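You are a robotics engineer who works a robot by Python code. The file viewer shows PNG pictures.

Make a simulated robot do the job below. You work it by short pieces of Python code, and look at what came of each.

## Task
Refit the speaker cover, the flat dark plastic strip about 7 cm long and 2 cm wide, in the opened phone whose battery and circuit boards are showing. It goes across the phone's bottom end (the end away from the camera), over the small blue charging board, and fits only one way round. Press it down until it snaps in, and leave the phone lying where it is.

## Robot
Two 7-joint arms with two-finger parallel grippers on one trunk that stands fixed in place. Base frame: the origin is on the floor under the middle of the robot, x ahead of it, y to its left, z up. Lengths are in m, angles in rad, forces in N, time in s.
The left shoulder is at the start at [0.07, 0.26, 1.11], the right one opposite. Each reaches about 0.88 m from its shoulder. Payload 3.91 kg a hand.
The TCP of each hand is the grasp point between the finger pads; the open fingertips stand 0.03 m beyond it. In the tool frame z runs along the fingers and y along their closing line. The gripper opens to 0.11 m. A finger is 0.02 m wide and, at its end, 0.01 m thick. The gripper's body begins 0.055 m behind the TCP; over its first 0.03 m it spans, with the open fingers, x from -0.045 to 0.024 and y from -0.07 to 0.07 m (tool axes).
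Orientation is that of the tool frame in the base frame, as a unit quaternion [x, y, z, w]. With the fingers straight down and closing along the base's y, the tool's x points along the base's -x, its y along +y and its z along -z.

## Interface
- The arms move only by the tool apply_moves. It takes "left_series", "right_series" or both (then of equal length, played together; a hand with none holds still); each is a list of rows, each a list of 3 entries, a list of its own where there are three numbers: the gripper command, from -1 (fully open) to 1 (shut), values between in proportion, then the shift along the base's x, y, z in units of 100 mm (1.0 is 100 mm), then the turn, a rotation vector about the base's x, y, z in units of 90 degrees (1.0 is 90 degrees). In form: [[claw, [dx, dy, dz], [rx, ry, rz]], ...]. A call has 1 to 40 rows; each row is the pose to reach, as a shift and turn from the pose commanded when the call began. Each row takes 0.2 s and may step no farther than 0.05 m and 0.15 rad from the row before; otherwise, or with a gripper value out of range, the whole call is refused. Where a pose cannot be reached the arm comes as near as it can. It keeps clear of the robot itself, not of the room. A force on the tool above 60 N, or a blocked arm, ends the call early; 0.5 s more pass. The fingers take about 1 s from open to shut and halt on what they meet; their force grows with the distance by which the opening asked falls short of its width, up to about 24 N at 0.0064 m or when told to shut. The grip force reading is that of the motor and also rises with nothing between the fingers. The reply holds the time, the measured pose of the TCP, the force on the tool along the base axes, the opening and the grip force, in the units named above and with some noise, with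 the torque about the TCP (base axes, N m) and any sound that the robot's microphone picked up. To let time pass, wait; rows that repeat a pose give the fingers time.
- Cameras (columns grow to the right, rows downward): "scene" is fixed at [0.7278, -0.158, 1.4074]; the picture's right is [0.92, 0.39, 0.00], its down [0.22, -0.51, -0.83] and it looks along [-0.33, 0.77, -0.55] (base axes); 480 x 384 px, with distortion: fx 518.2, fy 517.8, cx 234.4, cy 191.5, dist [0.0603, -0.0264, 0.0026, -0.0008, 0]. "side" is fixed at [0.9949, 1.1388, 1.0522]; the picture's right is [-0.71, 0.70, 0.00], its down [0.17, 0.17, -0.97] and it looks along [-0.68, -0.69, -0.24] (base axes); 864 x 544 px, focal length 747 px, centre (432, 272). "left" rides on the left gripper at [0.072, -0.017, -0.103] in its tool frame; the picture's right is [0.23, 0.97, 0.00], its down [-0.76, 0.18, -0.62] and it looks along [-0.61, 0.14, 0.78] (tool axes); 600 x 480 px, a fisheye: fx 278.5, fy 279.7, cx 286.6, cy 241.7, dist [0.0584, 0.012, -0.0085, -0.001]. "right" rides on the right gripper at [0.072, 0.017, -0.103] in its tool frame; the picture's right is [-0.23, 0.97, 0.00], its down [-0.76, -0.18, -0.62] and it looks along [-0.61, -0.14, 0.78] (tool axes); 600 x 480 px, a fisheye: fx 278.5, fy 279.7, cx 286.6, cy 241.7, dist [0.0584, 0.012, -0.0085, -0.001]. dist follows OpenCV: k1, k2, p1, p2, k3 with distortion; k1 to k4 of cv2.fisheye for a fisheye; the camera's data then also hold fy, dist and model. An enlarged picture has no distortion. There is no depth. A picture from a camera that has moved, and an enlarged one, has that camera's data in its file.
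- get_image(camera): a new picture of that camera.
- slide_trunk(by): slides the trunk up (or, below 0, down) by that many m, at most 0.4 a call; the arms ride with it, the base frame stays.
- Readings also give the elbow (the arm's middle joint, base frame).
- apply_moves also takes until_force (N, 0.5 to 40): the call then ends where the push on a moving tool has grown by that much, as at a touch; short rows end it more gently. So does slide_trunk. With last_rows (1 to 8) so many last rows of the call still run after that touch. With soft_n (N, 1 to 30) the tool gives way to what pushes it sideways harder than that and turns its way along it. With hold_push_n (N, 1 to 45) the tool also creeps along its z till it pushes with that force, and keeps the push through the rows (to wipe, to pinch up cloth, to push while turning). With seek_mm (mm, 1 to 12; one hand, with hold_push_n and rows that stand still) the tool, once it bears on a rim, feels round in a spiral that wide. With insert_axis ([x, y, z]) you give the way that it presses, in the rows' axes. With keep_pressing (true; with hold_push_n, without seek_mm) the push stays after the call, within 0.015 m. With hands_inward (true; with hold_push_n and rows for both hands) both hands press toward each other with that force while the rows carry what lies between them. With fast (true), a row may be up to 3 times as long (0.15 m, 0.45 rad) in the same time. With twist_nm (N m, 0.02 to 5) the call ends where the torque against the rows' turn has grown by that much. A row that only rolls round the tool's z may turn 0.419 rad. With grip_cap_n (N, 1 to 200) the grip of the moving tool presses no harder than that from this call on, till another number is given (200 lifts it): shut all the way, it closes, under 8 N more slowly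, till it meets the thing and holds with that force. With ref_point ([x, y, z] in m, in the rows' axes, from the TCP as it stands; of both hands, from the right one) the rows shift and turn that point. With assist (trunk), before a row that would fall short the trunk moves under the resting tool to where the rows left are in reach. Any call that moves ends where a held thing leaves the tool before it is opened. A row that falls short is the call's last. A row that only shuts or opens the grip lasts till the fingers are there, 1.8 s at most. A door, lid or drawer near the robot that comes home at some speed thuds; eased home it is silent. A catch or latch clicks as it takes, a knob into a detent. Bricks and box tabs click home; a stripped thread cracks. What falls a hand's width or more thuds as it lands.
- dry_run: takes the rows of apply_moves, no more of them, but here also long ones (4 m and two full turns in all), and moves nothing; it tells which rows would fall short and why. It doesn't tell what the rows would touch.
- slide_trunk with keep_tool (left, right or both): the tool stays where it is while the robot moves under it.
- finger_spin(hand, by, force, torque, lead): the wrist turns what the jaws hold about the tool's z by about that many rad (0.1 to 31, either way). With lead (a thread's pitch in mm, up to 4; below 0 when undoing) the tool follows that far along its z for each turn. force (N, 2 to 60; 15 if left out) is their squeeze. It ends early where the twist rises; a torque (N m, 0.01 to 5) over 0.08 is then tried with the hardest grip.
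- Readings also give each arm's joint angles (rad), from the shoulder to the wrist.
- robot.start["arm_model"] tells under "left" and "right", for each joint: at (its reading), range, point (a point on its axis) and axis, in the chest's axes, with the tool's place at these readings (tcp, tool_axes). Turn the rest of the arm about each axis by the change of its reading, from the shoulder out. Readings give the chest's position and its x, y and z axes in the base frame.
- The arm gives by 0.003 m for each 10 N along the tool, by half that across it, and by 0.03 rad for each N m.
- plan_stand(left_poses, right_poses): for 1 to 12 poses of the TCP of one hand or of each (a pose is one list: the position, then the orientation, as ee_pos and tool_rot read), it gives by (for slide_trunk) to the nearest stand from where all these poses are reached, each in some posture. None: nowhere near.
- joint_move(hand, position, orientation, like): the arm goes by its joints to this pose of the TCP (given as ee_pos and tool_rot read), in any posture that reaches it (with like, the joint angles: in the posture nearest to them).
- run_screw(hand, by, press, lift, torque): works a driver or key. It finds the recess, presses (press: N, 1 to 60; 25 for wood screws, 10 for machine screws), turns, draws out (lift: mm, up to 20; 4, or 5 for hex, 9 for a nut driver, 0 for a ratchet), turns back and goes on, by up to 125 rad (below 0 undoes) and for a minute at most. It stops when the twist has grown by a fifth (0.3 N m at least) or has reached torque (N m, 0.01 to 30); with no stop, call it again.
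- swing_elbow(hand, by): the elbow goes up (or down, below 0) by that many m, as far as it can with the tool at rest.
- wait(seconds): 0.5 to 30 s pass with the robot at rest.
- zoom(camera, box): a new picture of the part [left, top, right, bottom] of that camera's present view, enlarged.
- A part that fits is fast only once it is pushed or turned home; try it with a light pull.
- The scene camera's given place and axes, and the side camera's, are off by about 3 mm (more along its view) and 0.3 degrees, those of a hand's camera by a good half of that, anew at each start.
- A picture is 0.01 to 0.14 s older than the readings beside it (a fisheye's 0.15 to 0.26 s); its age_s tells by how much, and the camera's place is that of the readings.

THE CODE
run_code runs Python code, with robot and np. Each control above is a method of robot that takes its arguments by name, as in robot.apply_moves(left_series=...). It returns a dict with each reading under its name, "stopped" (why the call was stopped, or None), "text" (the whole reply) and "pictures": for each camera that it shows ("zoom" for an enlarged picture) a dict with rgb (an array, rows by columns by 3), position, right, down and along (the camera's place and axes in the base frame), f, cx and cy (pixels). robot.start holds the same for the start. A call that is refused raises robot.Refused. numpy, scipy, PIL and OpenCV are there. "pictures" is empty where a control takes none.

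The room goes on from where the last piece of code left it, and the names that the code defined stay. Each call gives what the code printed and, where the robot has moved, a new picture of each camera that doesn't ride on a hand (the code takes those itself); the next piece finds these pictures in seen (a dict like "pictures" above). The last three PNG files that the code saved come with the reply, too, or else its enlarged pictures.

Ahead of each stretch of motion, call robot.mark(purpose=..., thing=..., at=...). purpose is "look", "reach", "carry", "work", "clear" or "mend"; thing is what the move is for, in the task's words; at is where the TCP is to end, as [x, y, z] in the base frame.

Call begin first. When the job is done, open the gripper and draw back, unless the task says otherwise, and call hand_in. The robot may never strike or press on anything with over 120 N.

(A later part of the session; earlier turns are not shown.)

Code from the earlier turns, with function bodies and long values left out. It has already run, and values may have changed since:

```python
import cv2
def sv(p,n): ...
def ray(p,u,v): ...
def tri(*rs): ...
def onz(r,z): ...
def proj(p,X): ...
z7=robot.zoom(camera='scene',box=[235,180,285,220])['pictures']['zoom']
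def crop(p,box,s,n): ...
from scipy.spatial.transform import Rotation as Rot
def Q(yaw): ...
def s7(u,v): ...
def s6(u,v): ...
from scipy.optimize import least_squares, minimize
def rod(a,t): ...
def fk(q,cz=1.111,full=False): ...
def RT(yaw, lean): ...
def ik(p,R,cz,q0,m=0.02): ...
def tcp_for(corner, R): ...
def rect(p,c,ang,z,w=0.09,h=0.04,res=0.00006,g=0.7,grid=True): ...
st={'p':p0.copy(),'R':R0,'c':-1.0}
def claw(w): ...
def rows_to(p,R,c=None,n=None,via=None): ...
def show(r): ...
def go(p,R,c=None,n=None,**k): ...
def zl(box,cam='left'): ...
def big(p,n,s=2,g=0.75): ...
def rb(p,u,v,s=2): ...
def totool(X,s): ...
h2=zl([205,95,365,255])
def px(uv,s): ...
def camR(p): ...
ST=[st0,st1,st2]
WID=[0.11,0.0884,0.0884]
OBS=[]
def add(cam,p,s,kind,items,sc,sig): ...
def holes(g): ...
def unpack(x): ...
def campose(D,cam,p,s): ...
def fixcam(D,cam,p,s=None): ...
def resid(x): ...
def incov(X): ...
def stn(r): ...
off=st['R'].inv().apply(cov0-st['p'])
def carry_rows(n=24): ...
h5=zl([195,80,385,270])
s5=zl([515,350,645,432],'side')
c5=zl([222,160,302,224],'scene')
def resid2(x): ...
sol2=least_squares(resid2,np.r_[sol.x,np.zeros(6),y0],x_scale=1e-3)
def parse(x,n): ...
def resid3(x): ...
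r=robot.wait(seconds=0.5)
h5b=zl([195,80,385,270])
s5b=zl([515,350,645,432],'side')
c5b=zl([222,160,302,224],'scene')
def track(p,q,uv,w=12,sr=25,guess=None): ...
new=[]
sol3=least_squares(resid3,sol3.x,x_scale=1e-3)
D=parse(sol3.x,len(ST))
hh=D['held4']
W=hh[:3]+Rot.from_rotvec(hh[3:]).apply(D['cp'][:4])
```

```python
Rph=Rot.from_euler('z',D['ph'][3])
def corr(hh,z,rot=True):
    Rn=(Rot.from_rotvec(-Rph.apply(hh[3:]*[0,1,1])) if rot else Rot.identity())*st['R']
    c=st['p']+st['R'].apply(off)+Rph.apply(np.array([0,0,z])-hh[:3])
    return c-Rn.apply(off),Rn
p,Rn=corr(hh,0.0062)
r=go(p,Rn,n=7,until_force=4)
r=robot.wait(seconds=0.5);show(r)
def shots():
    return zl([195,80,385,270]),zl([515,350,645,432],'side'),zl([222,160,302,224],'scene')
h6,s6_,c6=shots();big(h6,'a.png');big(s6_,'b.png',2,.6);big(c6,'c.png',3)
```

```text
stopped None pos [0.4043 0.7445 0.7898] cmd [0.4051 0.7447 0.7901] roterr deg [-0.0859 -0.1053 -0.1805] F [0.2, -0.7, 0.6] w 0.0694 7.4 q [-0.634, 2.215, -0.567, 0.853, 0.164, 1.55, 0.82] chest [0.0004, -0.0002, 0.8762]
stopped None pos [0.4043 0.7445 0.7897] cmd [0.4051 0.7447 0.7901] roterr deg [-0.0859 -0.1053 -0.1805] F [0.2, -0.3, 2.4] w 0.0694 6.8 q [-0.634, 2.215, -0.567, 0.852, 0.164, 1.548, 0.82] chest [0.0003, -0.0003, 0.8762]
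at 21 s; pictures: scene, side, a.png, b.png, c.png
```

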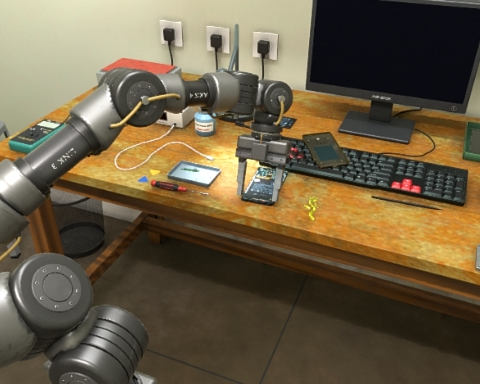

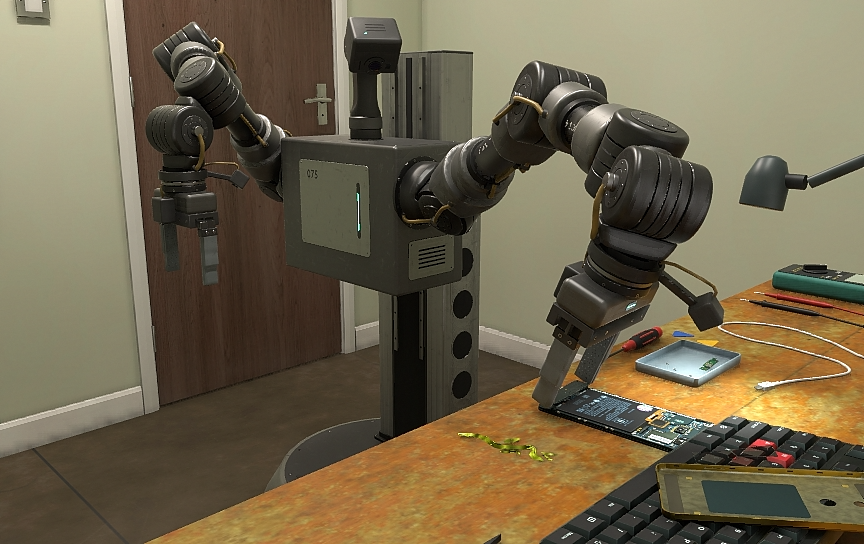

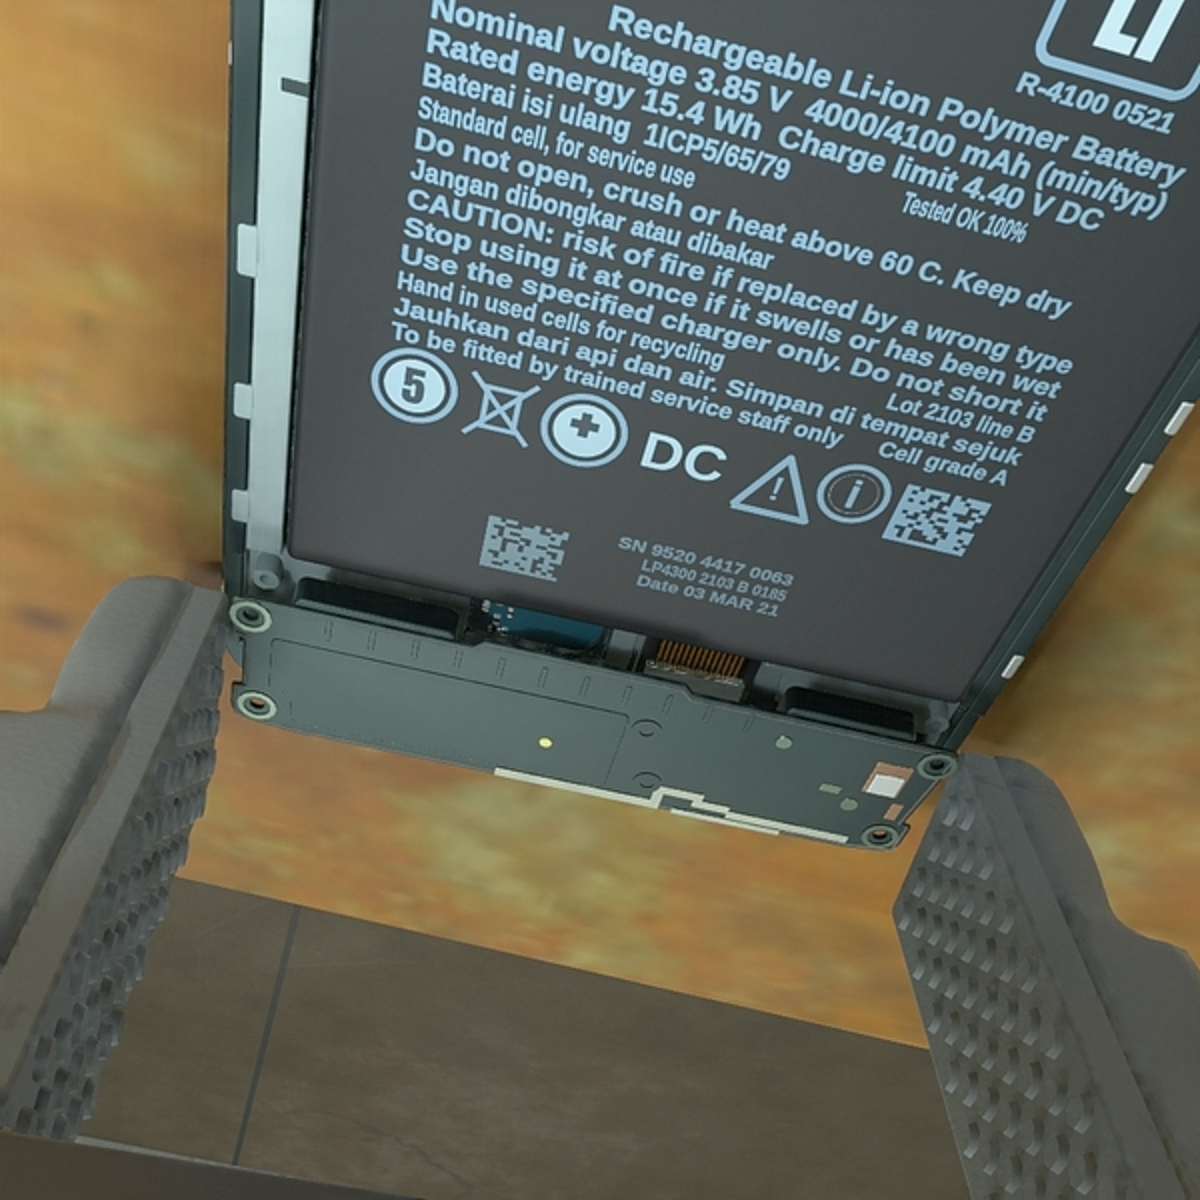

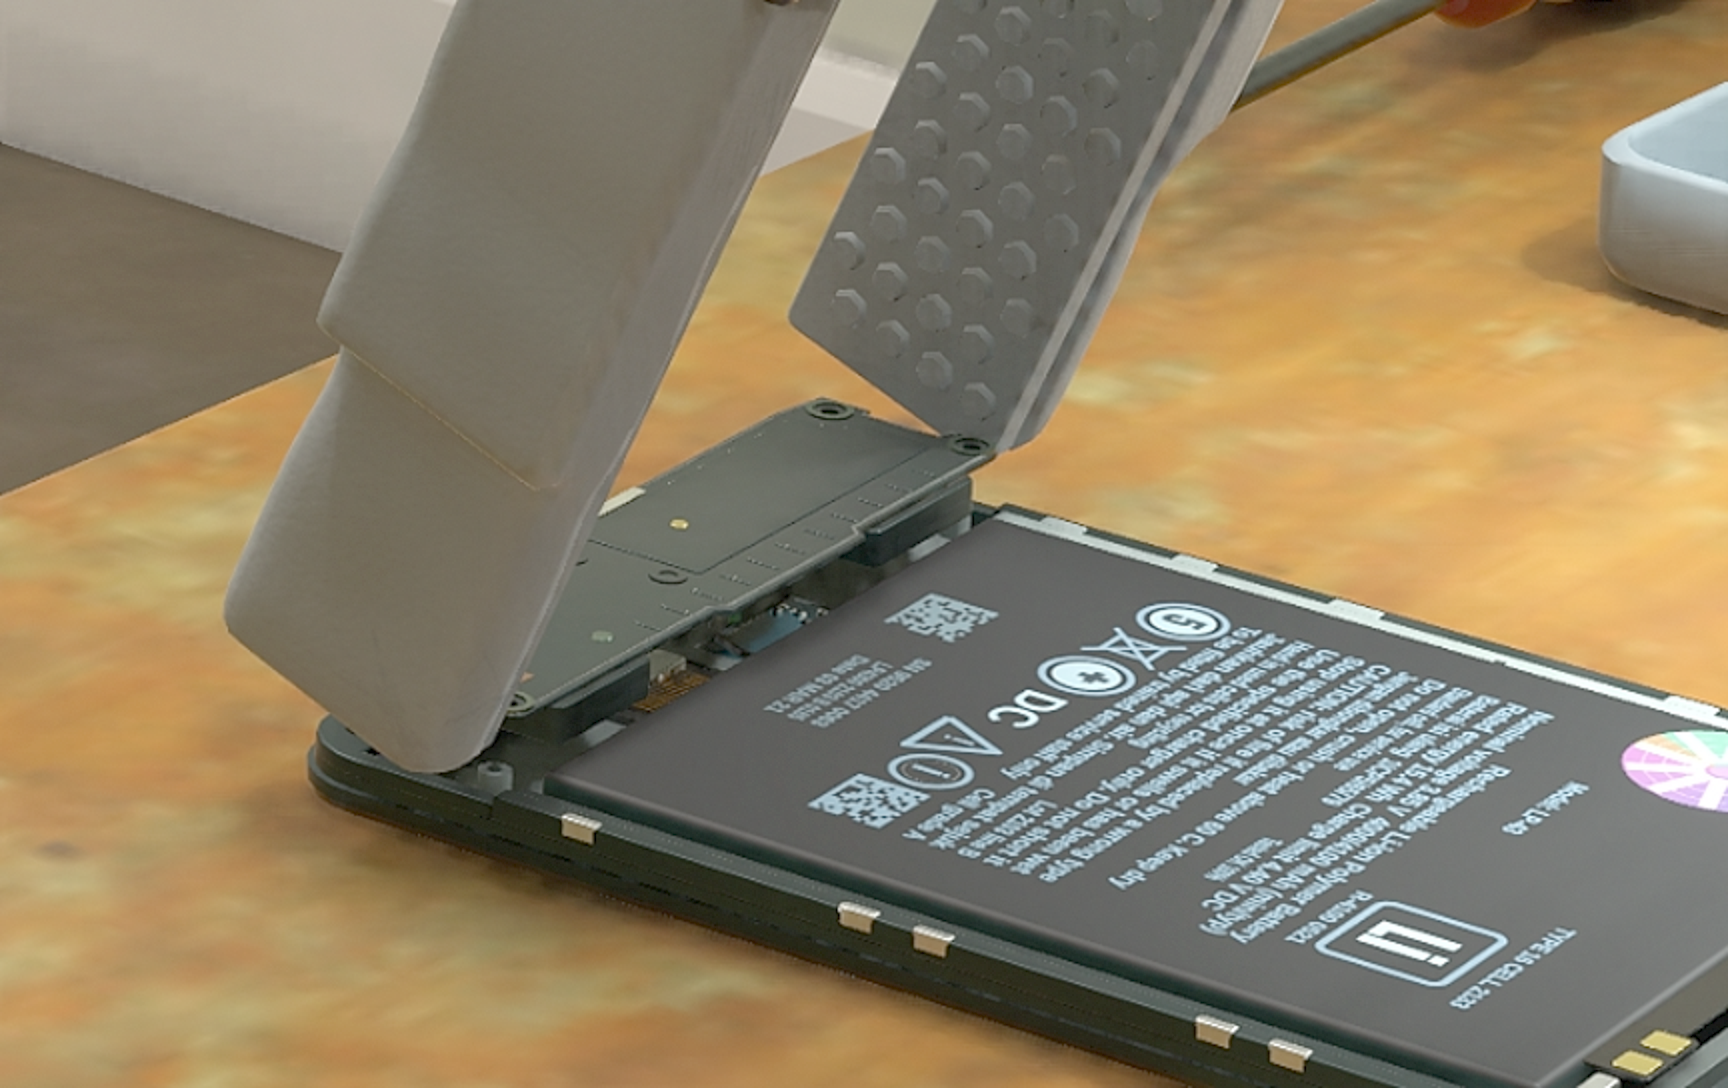

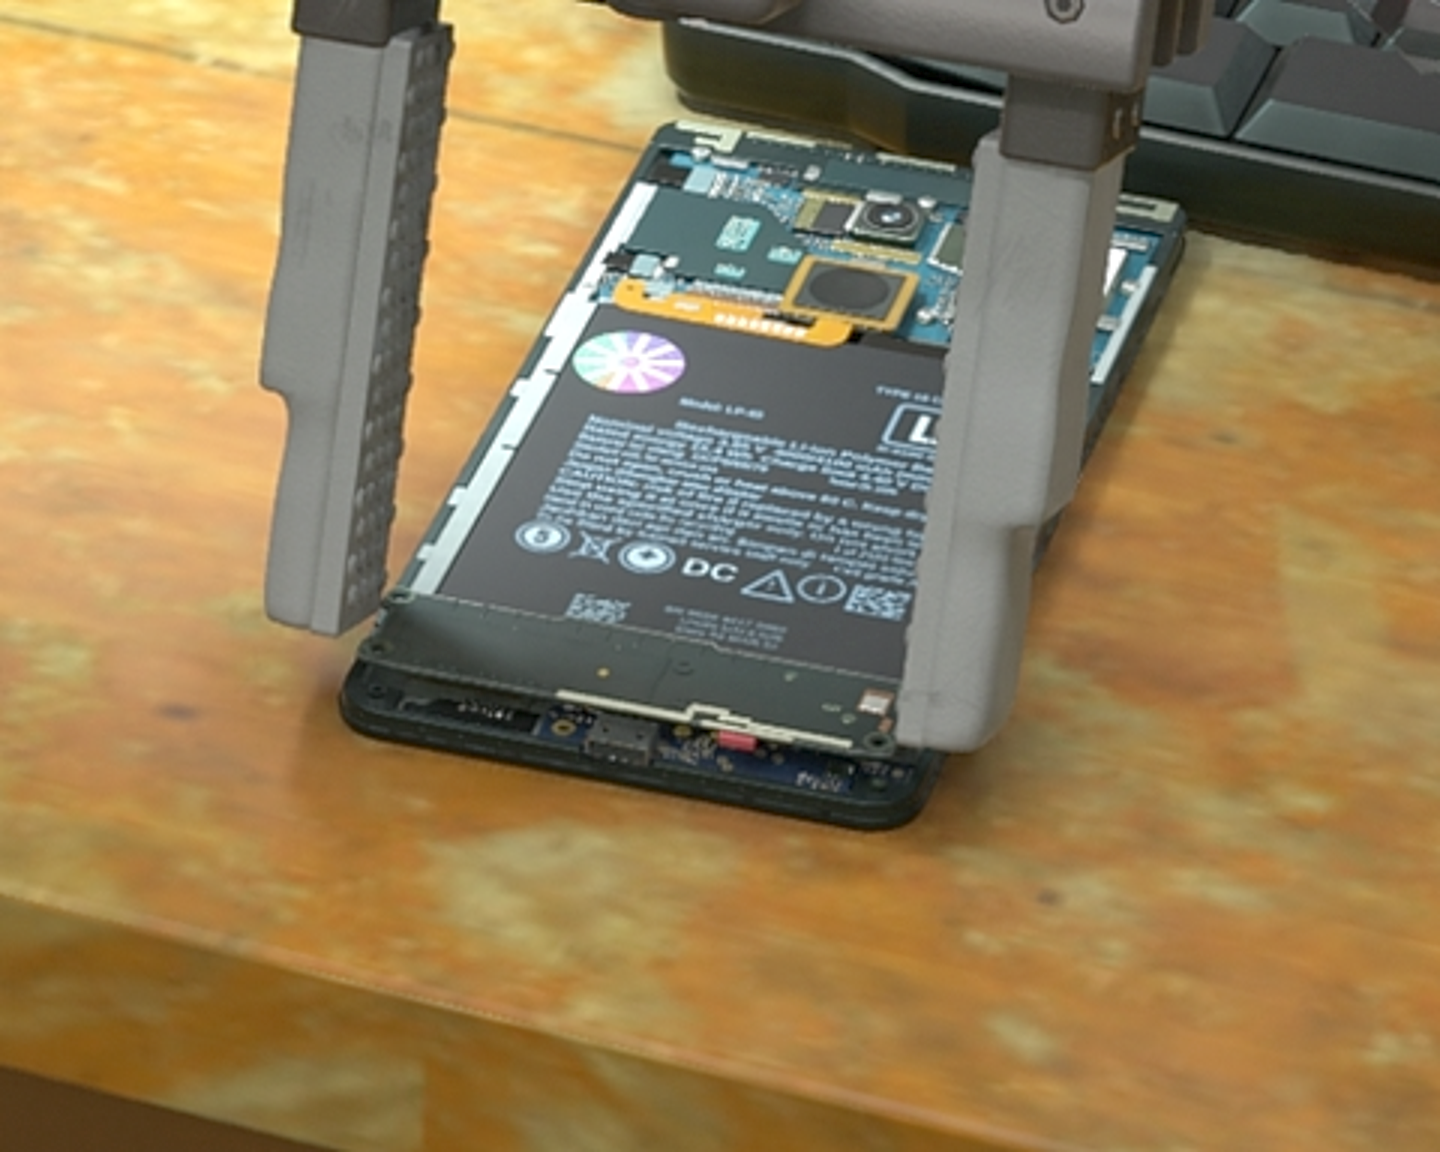

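```python
print(r['text'])
ST.append(stn(r));WID.append(0.0694)
add('hand',h6,5,'ph',[(0,(937,724)),(3,(265,578)),(6,(584,430)),(7,(853,494)),(8,(414,386))],2,.6)
add('hand',h6,5,'held5',list(enumerate([(936,767),(879,836),(256,705),(249,616),(545,742),(783,743)])),2,.5)
add('side',s6_,5,'held5',[(2,(830,409)),(3,(970,445)),(4,(679,523)),(5,(602,635))],2,.6)
add('scene',c6,5,'held5',[(1,(878,740)),(2,(377,649)),(3,(399,596)),(4,(603,672)),(5,(791,676))],3,.7)
def grow(x,z):
    n=len(ST)-1;return np.r_[x[:32+6*n],np.zeros(6),x[32+6*n:],0,0,z,0,0,0]
sol3=least_squares(resid3,grow(sol3.x,.006),x_scale=1e-3);D=parse(sol3.x,len(ST))
print(sol3.cost,len(sol3.fun),np.abs(sol3.fun).max())
hh=D['held5'];W=hh[:3]+Rot.from_rotvec(hh[3:]).apply(D['cp'][:4]);print(hh[:3]*1000,(W-D['pp'][:4])*1000,np.degrees(hh[3:]))
```

```text
time_s: 20.6
left_ee_pos: [0.4043, 0.7445, 0.7897]
left_tool_rot: [0.669, 0.719, -0.131, 0.14]
left_wrist_force: [0.2, -0.3, 2.4]
left_mean force: [0.1, -0.16, 0.09]
left_moment: [0.01, -0.02, 0.03]
left_width: 0.0694
left_finger_force: 6.8
left_joint angles: [-0.634, 2.215, -0.567, 0.852, 0.164, 1.548, 0.82]
left_elbow: [0.2201, 0.5728, 1.0317]
right_ee_pos: [0.4791, 0.0958, 0.8081]
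right_tool_rot: [0.0, 1.0, 0.0, 0.0]
right_wrist_force: [0.0, 0.0, 0.1]
right_mean force: [0.07, 0.08, -0.26]
right_moment: [0.01, 0.01, 0.03]
right_width: 0.1098
right_finger_force: 0.0
right_joint angles: [2.316, -0.297, -2.032, 1.342, -1.028, 0.843, -3.005]
right_elbow: [0.3387, -0.1242, 1.1052]
trunk travel left (down, up): [-0.385, 0.555]
chest position: [0.0003, -0.0003, 0.8762]
chest axes: [[1.0, 0.0, -0.0002], [0.0, 1.0, -0.0004], [0.0002, 0.0004, 1.0]]
44.12074512406523 333 2.1297214412983823
[-0.3969  0.7583  5.5908] [[-0.3782  0.5216  5.7309]
 [-0.4463  0.6565  5.7157]
 [-0.4298  0.9401  5.4791]
 [-0.3334  0.9152  5.4373]] [ 0.0092 -0.2504 -0.3017]
at 21 s; pictures: none, as the robot has not moved
```

```python
h_=hh.copy();h_[5]*=0.5;h_[4]*=0.7;h_[1]*=0.9
p,Rn=corr(h_,0.0031)
r=go(p,Rn,n=5,until_force=3)
r=robot.wait(seconds=0.5);show(r);print(r['left_mean force'])
h7,s7_,c7=shots();big(h7,'a.png');big(s7_,'b.png',2,.6);big(c7,'c.png',3)
def follow(pairs,s_old,r,width=0.0694,minsc=0.75):
    global sol3,D
    ST.append(stn(r));WID.append(width);s=len(ST)-1
    for o in list(OBS):
        for a,b in pairs:
            if o[1] is a and o[3]!='fin':
                uv,sc=track(a,b,o[5],w=9,sr=26 if o[0]!='scene' else 9)
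                print(o[0],o[3],o[4],np.round(uv-o[5],1),round(float(sc),2))
                if sc>minsc: OBS.append((o[0],b,s,o[3] if o[3]=='ph' else 'held%d'%s,o[4],uv,o[6]))
    sol3=least_squares(resid3,grow(sol3.x,.003),x_scale=1e-3,loss='soft_l1',f_scale=2,max_nfev=15);D=parse(sol3.x,len(ST))
    hh=D['held%d'%s];W=hh[:3]+Rot.from_rotvec(hh[3:]).apply(D['cp'][:4]);print(sol3.cost,hh[:3]*1000,(W-D['pp'][:4])*1000,np.degrees(hh[3:]));return hh
hh=follow(((h6,h7),(s6_,s7_),(c6,c7)),5,r)
```

```text
stopped None pos [0.4044 0.7448 0.7872] cmd [0.4057 0.7441 0.7876] roterr deg [-0.0727 -0.2802 -0.3312] F [0.0, -0.4, -0.4] w 0.0694 6.5 q [-0.639, 2.213, -0.564, 0.853, 0.164, 1.545, 0.82] chest [0.0003, -0.0003, 0.8762]
stopped None pos [0.4044 0.7448 0.7871] cmd [0.4057 0.7441 0.7876] roterr deg [-0.0727 -0.2802 -0.3312] F [0.0, -0.2, 0.3] w 0.0694 6.1 q [-0.639, 2.213, -0.564, 0.853, 0.164, 1.545, 0.82] chest [0.0003, -0.0003, 0.8762]
[0.06, 0.04, -0.11]
hand ph 0 [ 0.6 -0.2] 0.61
hand ph 3 [9.7 0.8] 0.68
hand ph 6 [-6.3  7.8] 0.98
hand ph 7 [-4.8  8. ] 0.97
hand ph 8 [-7.3  7.7] 0.95
hand held5 0 [ 0. -0.] 0.99
hand held5 1 [-0.  0.] 1.0
hand held5 2 [ 0. -0.] 1.0
hand held5 3 [ 0. -0.] 1.0
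hand held5 4 [-0.  0.] 1.0
hand held5 5 [0. 0.] 1.0
side held5 2 [-4.6 13. ] 0.98
side held5 3 [-4.5 13. ] 0.93
side held5 4 [-5.  13.3] 0.96
side held5 5 [-4.6 13.8] 0.89
scene held5 1 [1.4 5.5] 0.94
scene held5 2 [-2.1  4.2] 0.81
scene held5 3 [-1.9  4.1] 0.78
scene held5 4 [0.9 5.3] 0.94
scene held5 5 [1.  5.2] 0.9
59.08783051738554 [0.3253 0.5685 3.5091] [[0.3572 0.3604 3.6346]
 [0.2969 0.5041 3.6222]
 [0.2773 0.7219 3.4176]
 [0.3697 0.6874 3.3622]] [-0.0232 -0.2291 -0.2443]
at 22 s; pictures: scene, side, a.png, b.png, c.png
```

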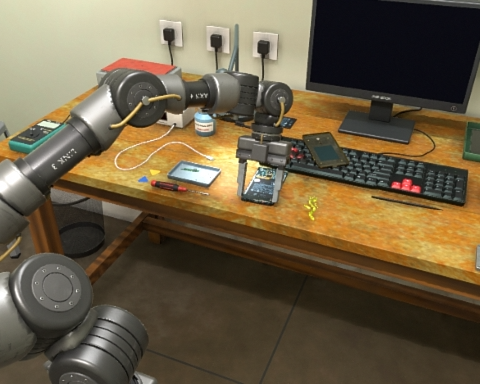

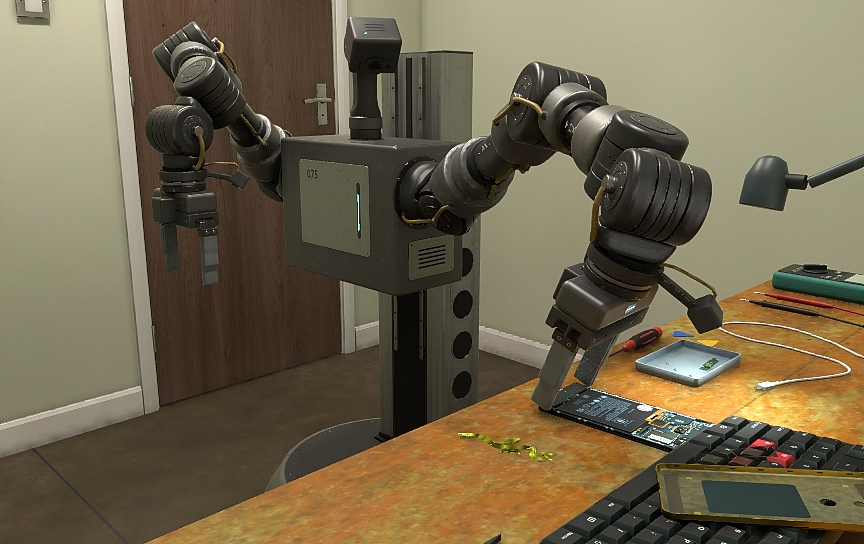

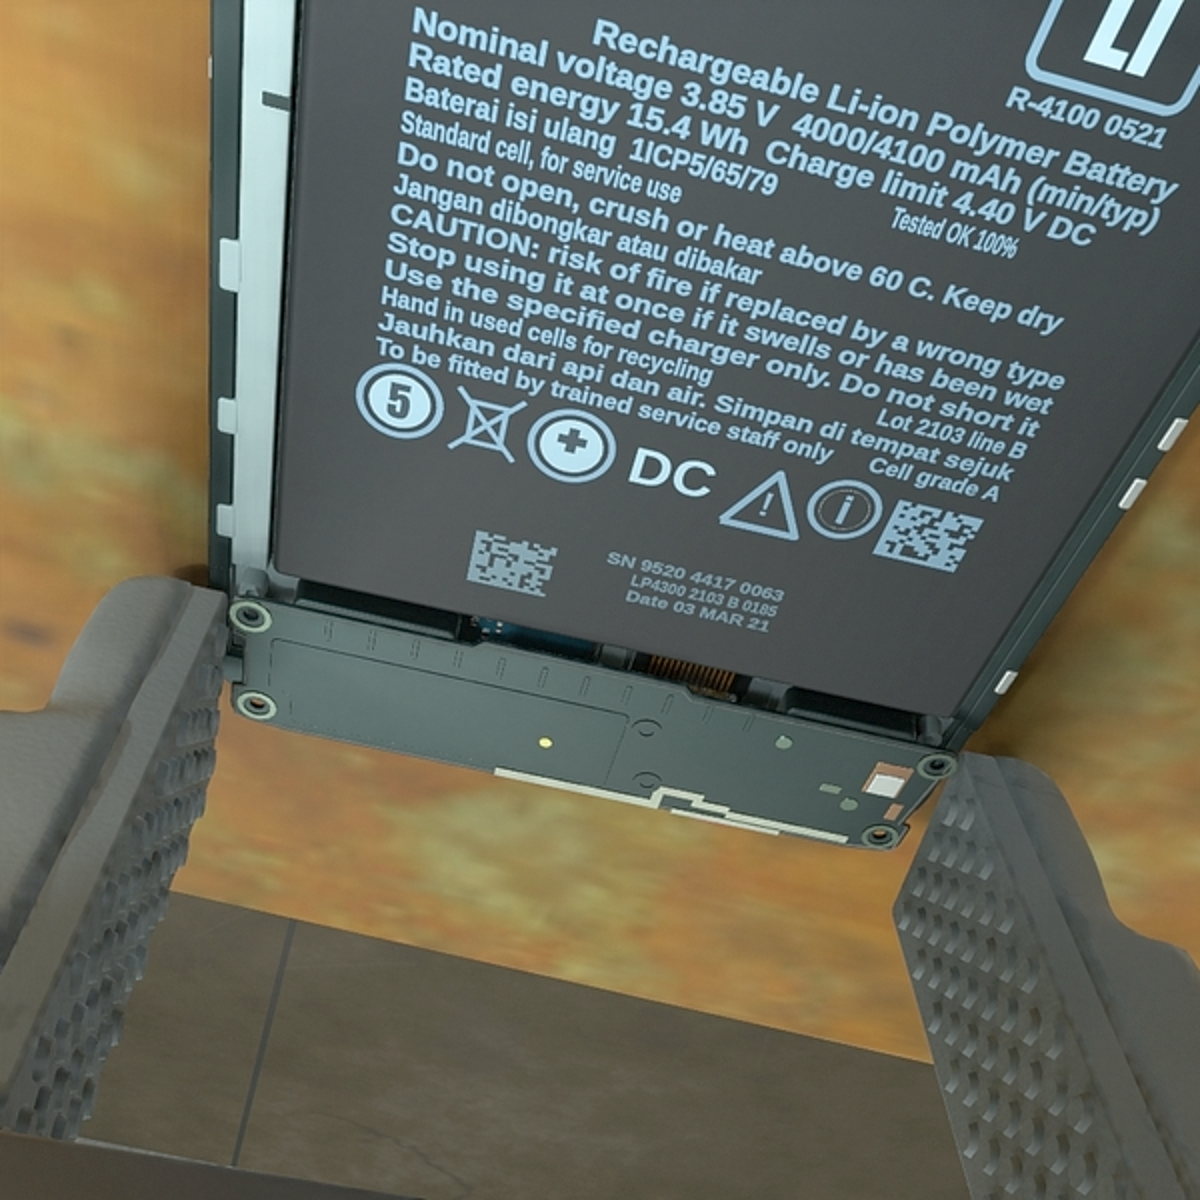

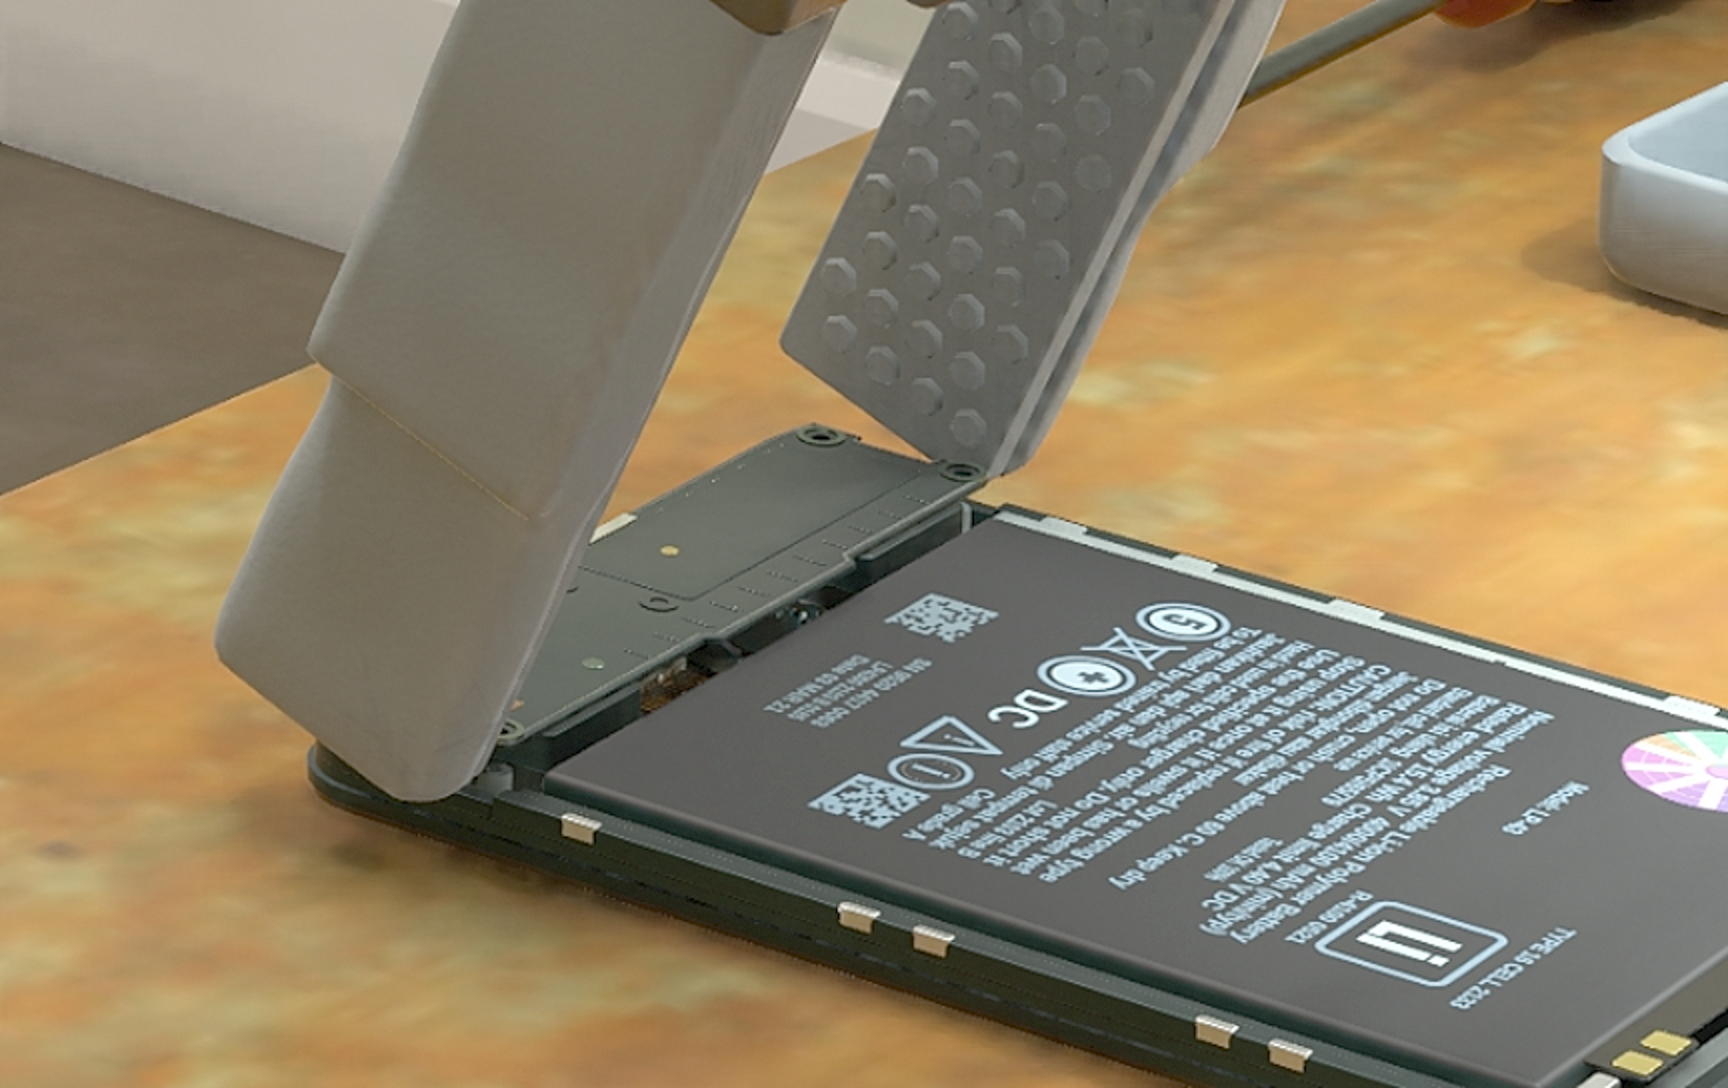

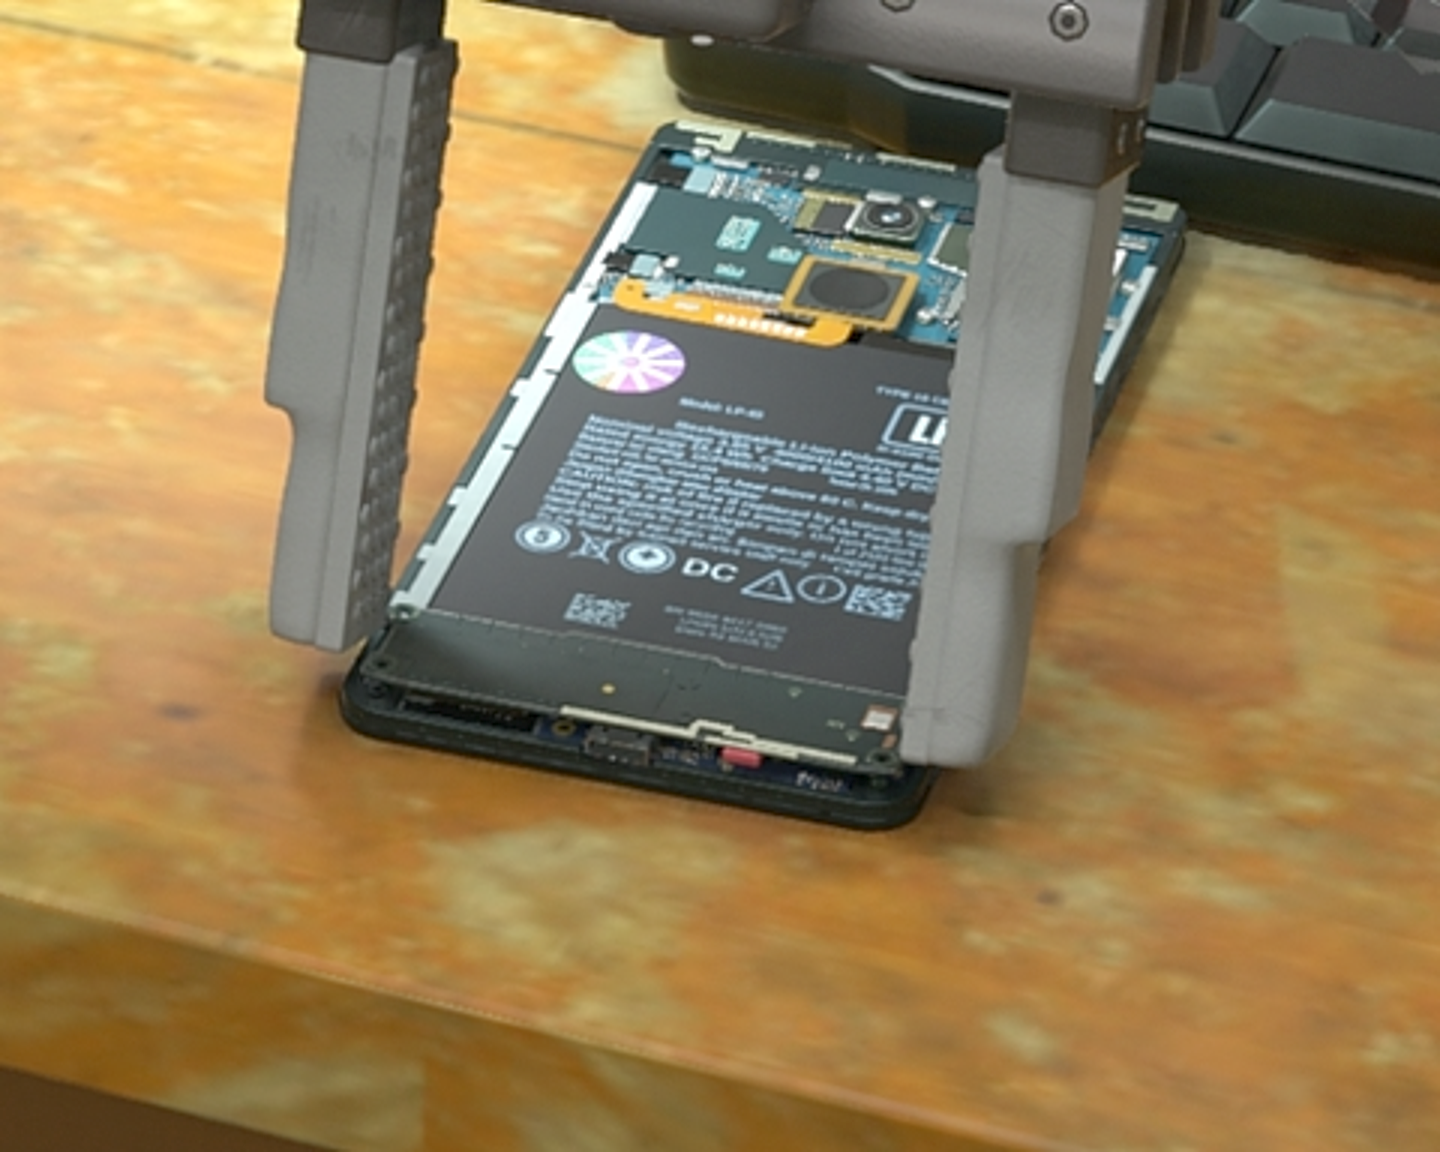

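```python
d=Rph.apply([-0.00025,-0.00058,0])
rows=[[1,((d*min(1,(i+1)/2)+[0,0,-z*1e-3])*10).tolist(),[0,0,0]] for i,z in enumerate([0.1,0.25,0.5,0.8,1.1,1.4])]
r=robot.apply_moves(left_series=rows,until_force=2.5);st['p']=st['p']+np.array(rows[-1][1])/10;show(r);print([l for l in r['text'].split('\n') if 'sound' in l or 'click' in l])
r=robot.wait(seconds=0.5);show(r);print(r['left_mean force'],r['left_moment'])
h8,s8_,c8=shots();big(h8,'a.png');big(s8_,'b.png',2,.6);big(c8,'c.png',3)
hh=follow(((h7,h8),(s7_,s8_),(c7,c8)),6,r,minsc=0.84)
```

```text
stopped None pos [0.4054 0.7437 0.7858] cmd [0.4055 0.7435 0.7862] roterr deg [-0.0727 -0.2802 -0.3312] F [0.6, 0.6, -0.4] w 0.0694 7.1 q [-0.637, 2.215, -0.567, 0.86, 0.164, 1.539, 0.82] chest [0.0003, -0.0003, 0.8762]
[]
stopped None pos [0.4054 0.7438 0.7857] cmd [0.4055 0.7435 0.7862] roterr deg [-0.0727 -0.2802 -0.3312] F [0.5, 0.3, -0.2] w 0.0694 7.1 q [-0.637, 2.215, -0.565, 0.859, 0.164, 1.539, 0.82] chest [0.0003, -0.0004, 0.8762]
[-0.03, -0.25, -0.26] [0.03, -0.02, -0.03]
hand ph 6 [1.  2.8] 0.99
hand ph 7 [2. 3.] 1.0
hand ph 8 [0.3 2.7] 0.96
hand held6 0 [ 0.1 -0. ] 0.95
hand held6 1 [-0.  0.] 1.0
hand held6 2 [ 0. -0.] 1.0
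hand held6 3 [ 0. -0.] 1.0
hand held6 4 [0. 0.] 1.0
hand held6 5 [-0.  0.] 1.0
side held6 2 [-2.9  5.4] 0.95
side held6 3 [-3.2  5.7] 0.9
side held6 4 [-2.2  5.7] 0.95
side held6 5 [-2.6  5.9] 0.86
scene held6 1 [-0.8  3.2] 0.98
scene held6 2 [-1.5  3.1] 0.81
scene held6 3 [-0.9  1.8] 0.88
scene held6 4 [-1.3  3.1] 0.99
scene held6 5 [-0.9  3. ] 0.92
73.31941406856788 [0.1813 0.0847 2.3788] [[ 0.2155 -0.0755  2.5089]
 [ 0.1686  0.0687  2.4984]
 [ 0.1343  0.197   2.2889]
 [ 0.2068  0.1485  2.2192]] [-0.0506 -0.2448 -0.1598]
at 24 s; pictures: scene, side, a.png, b.png, c.png
```

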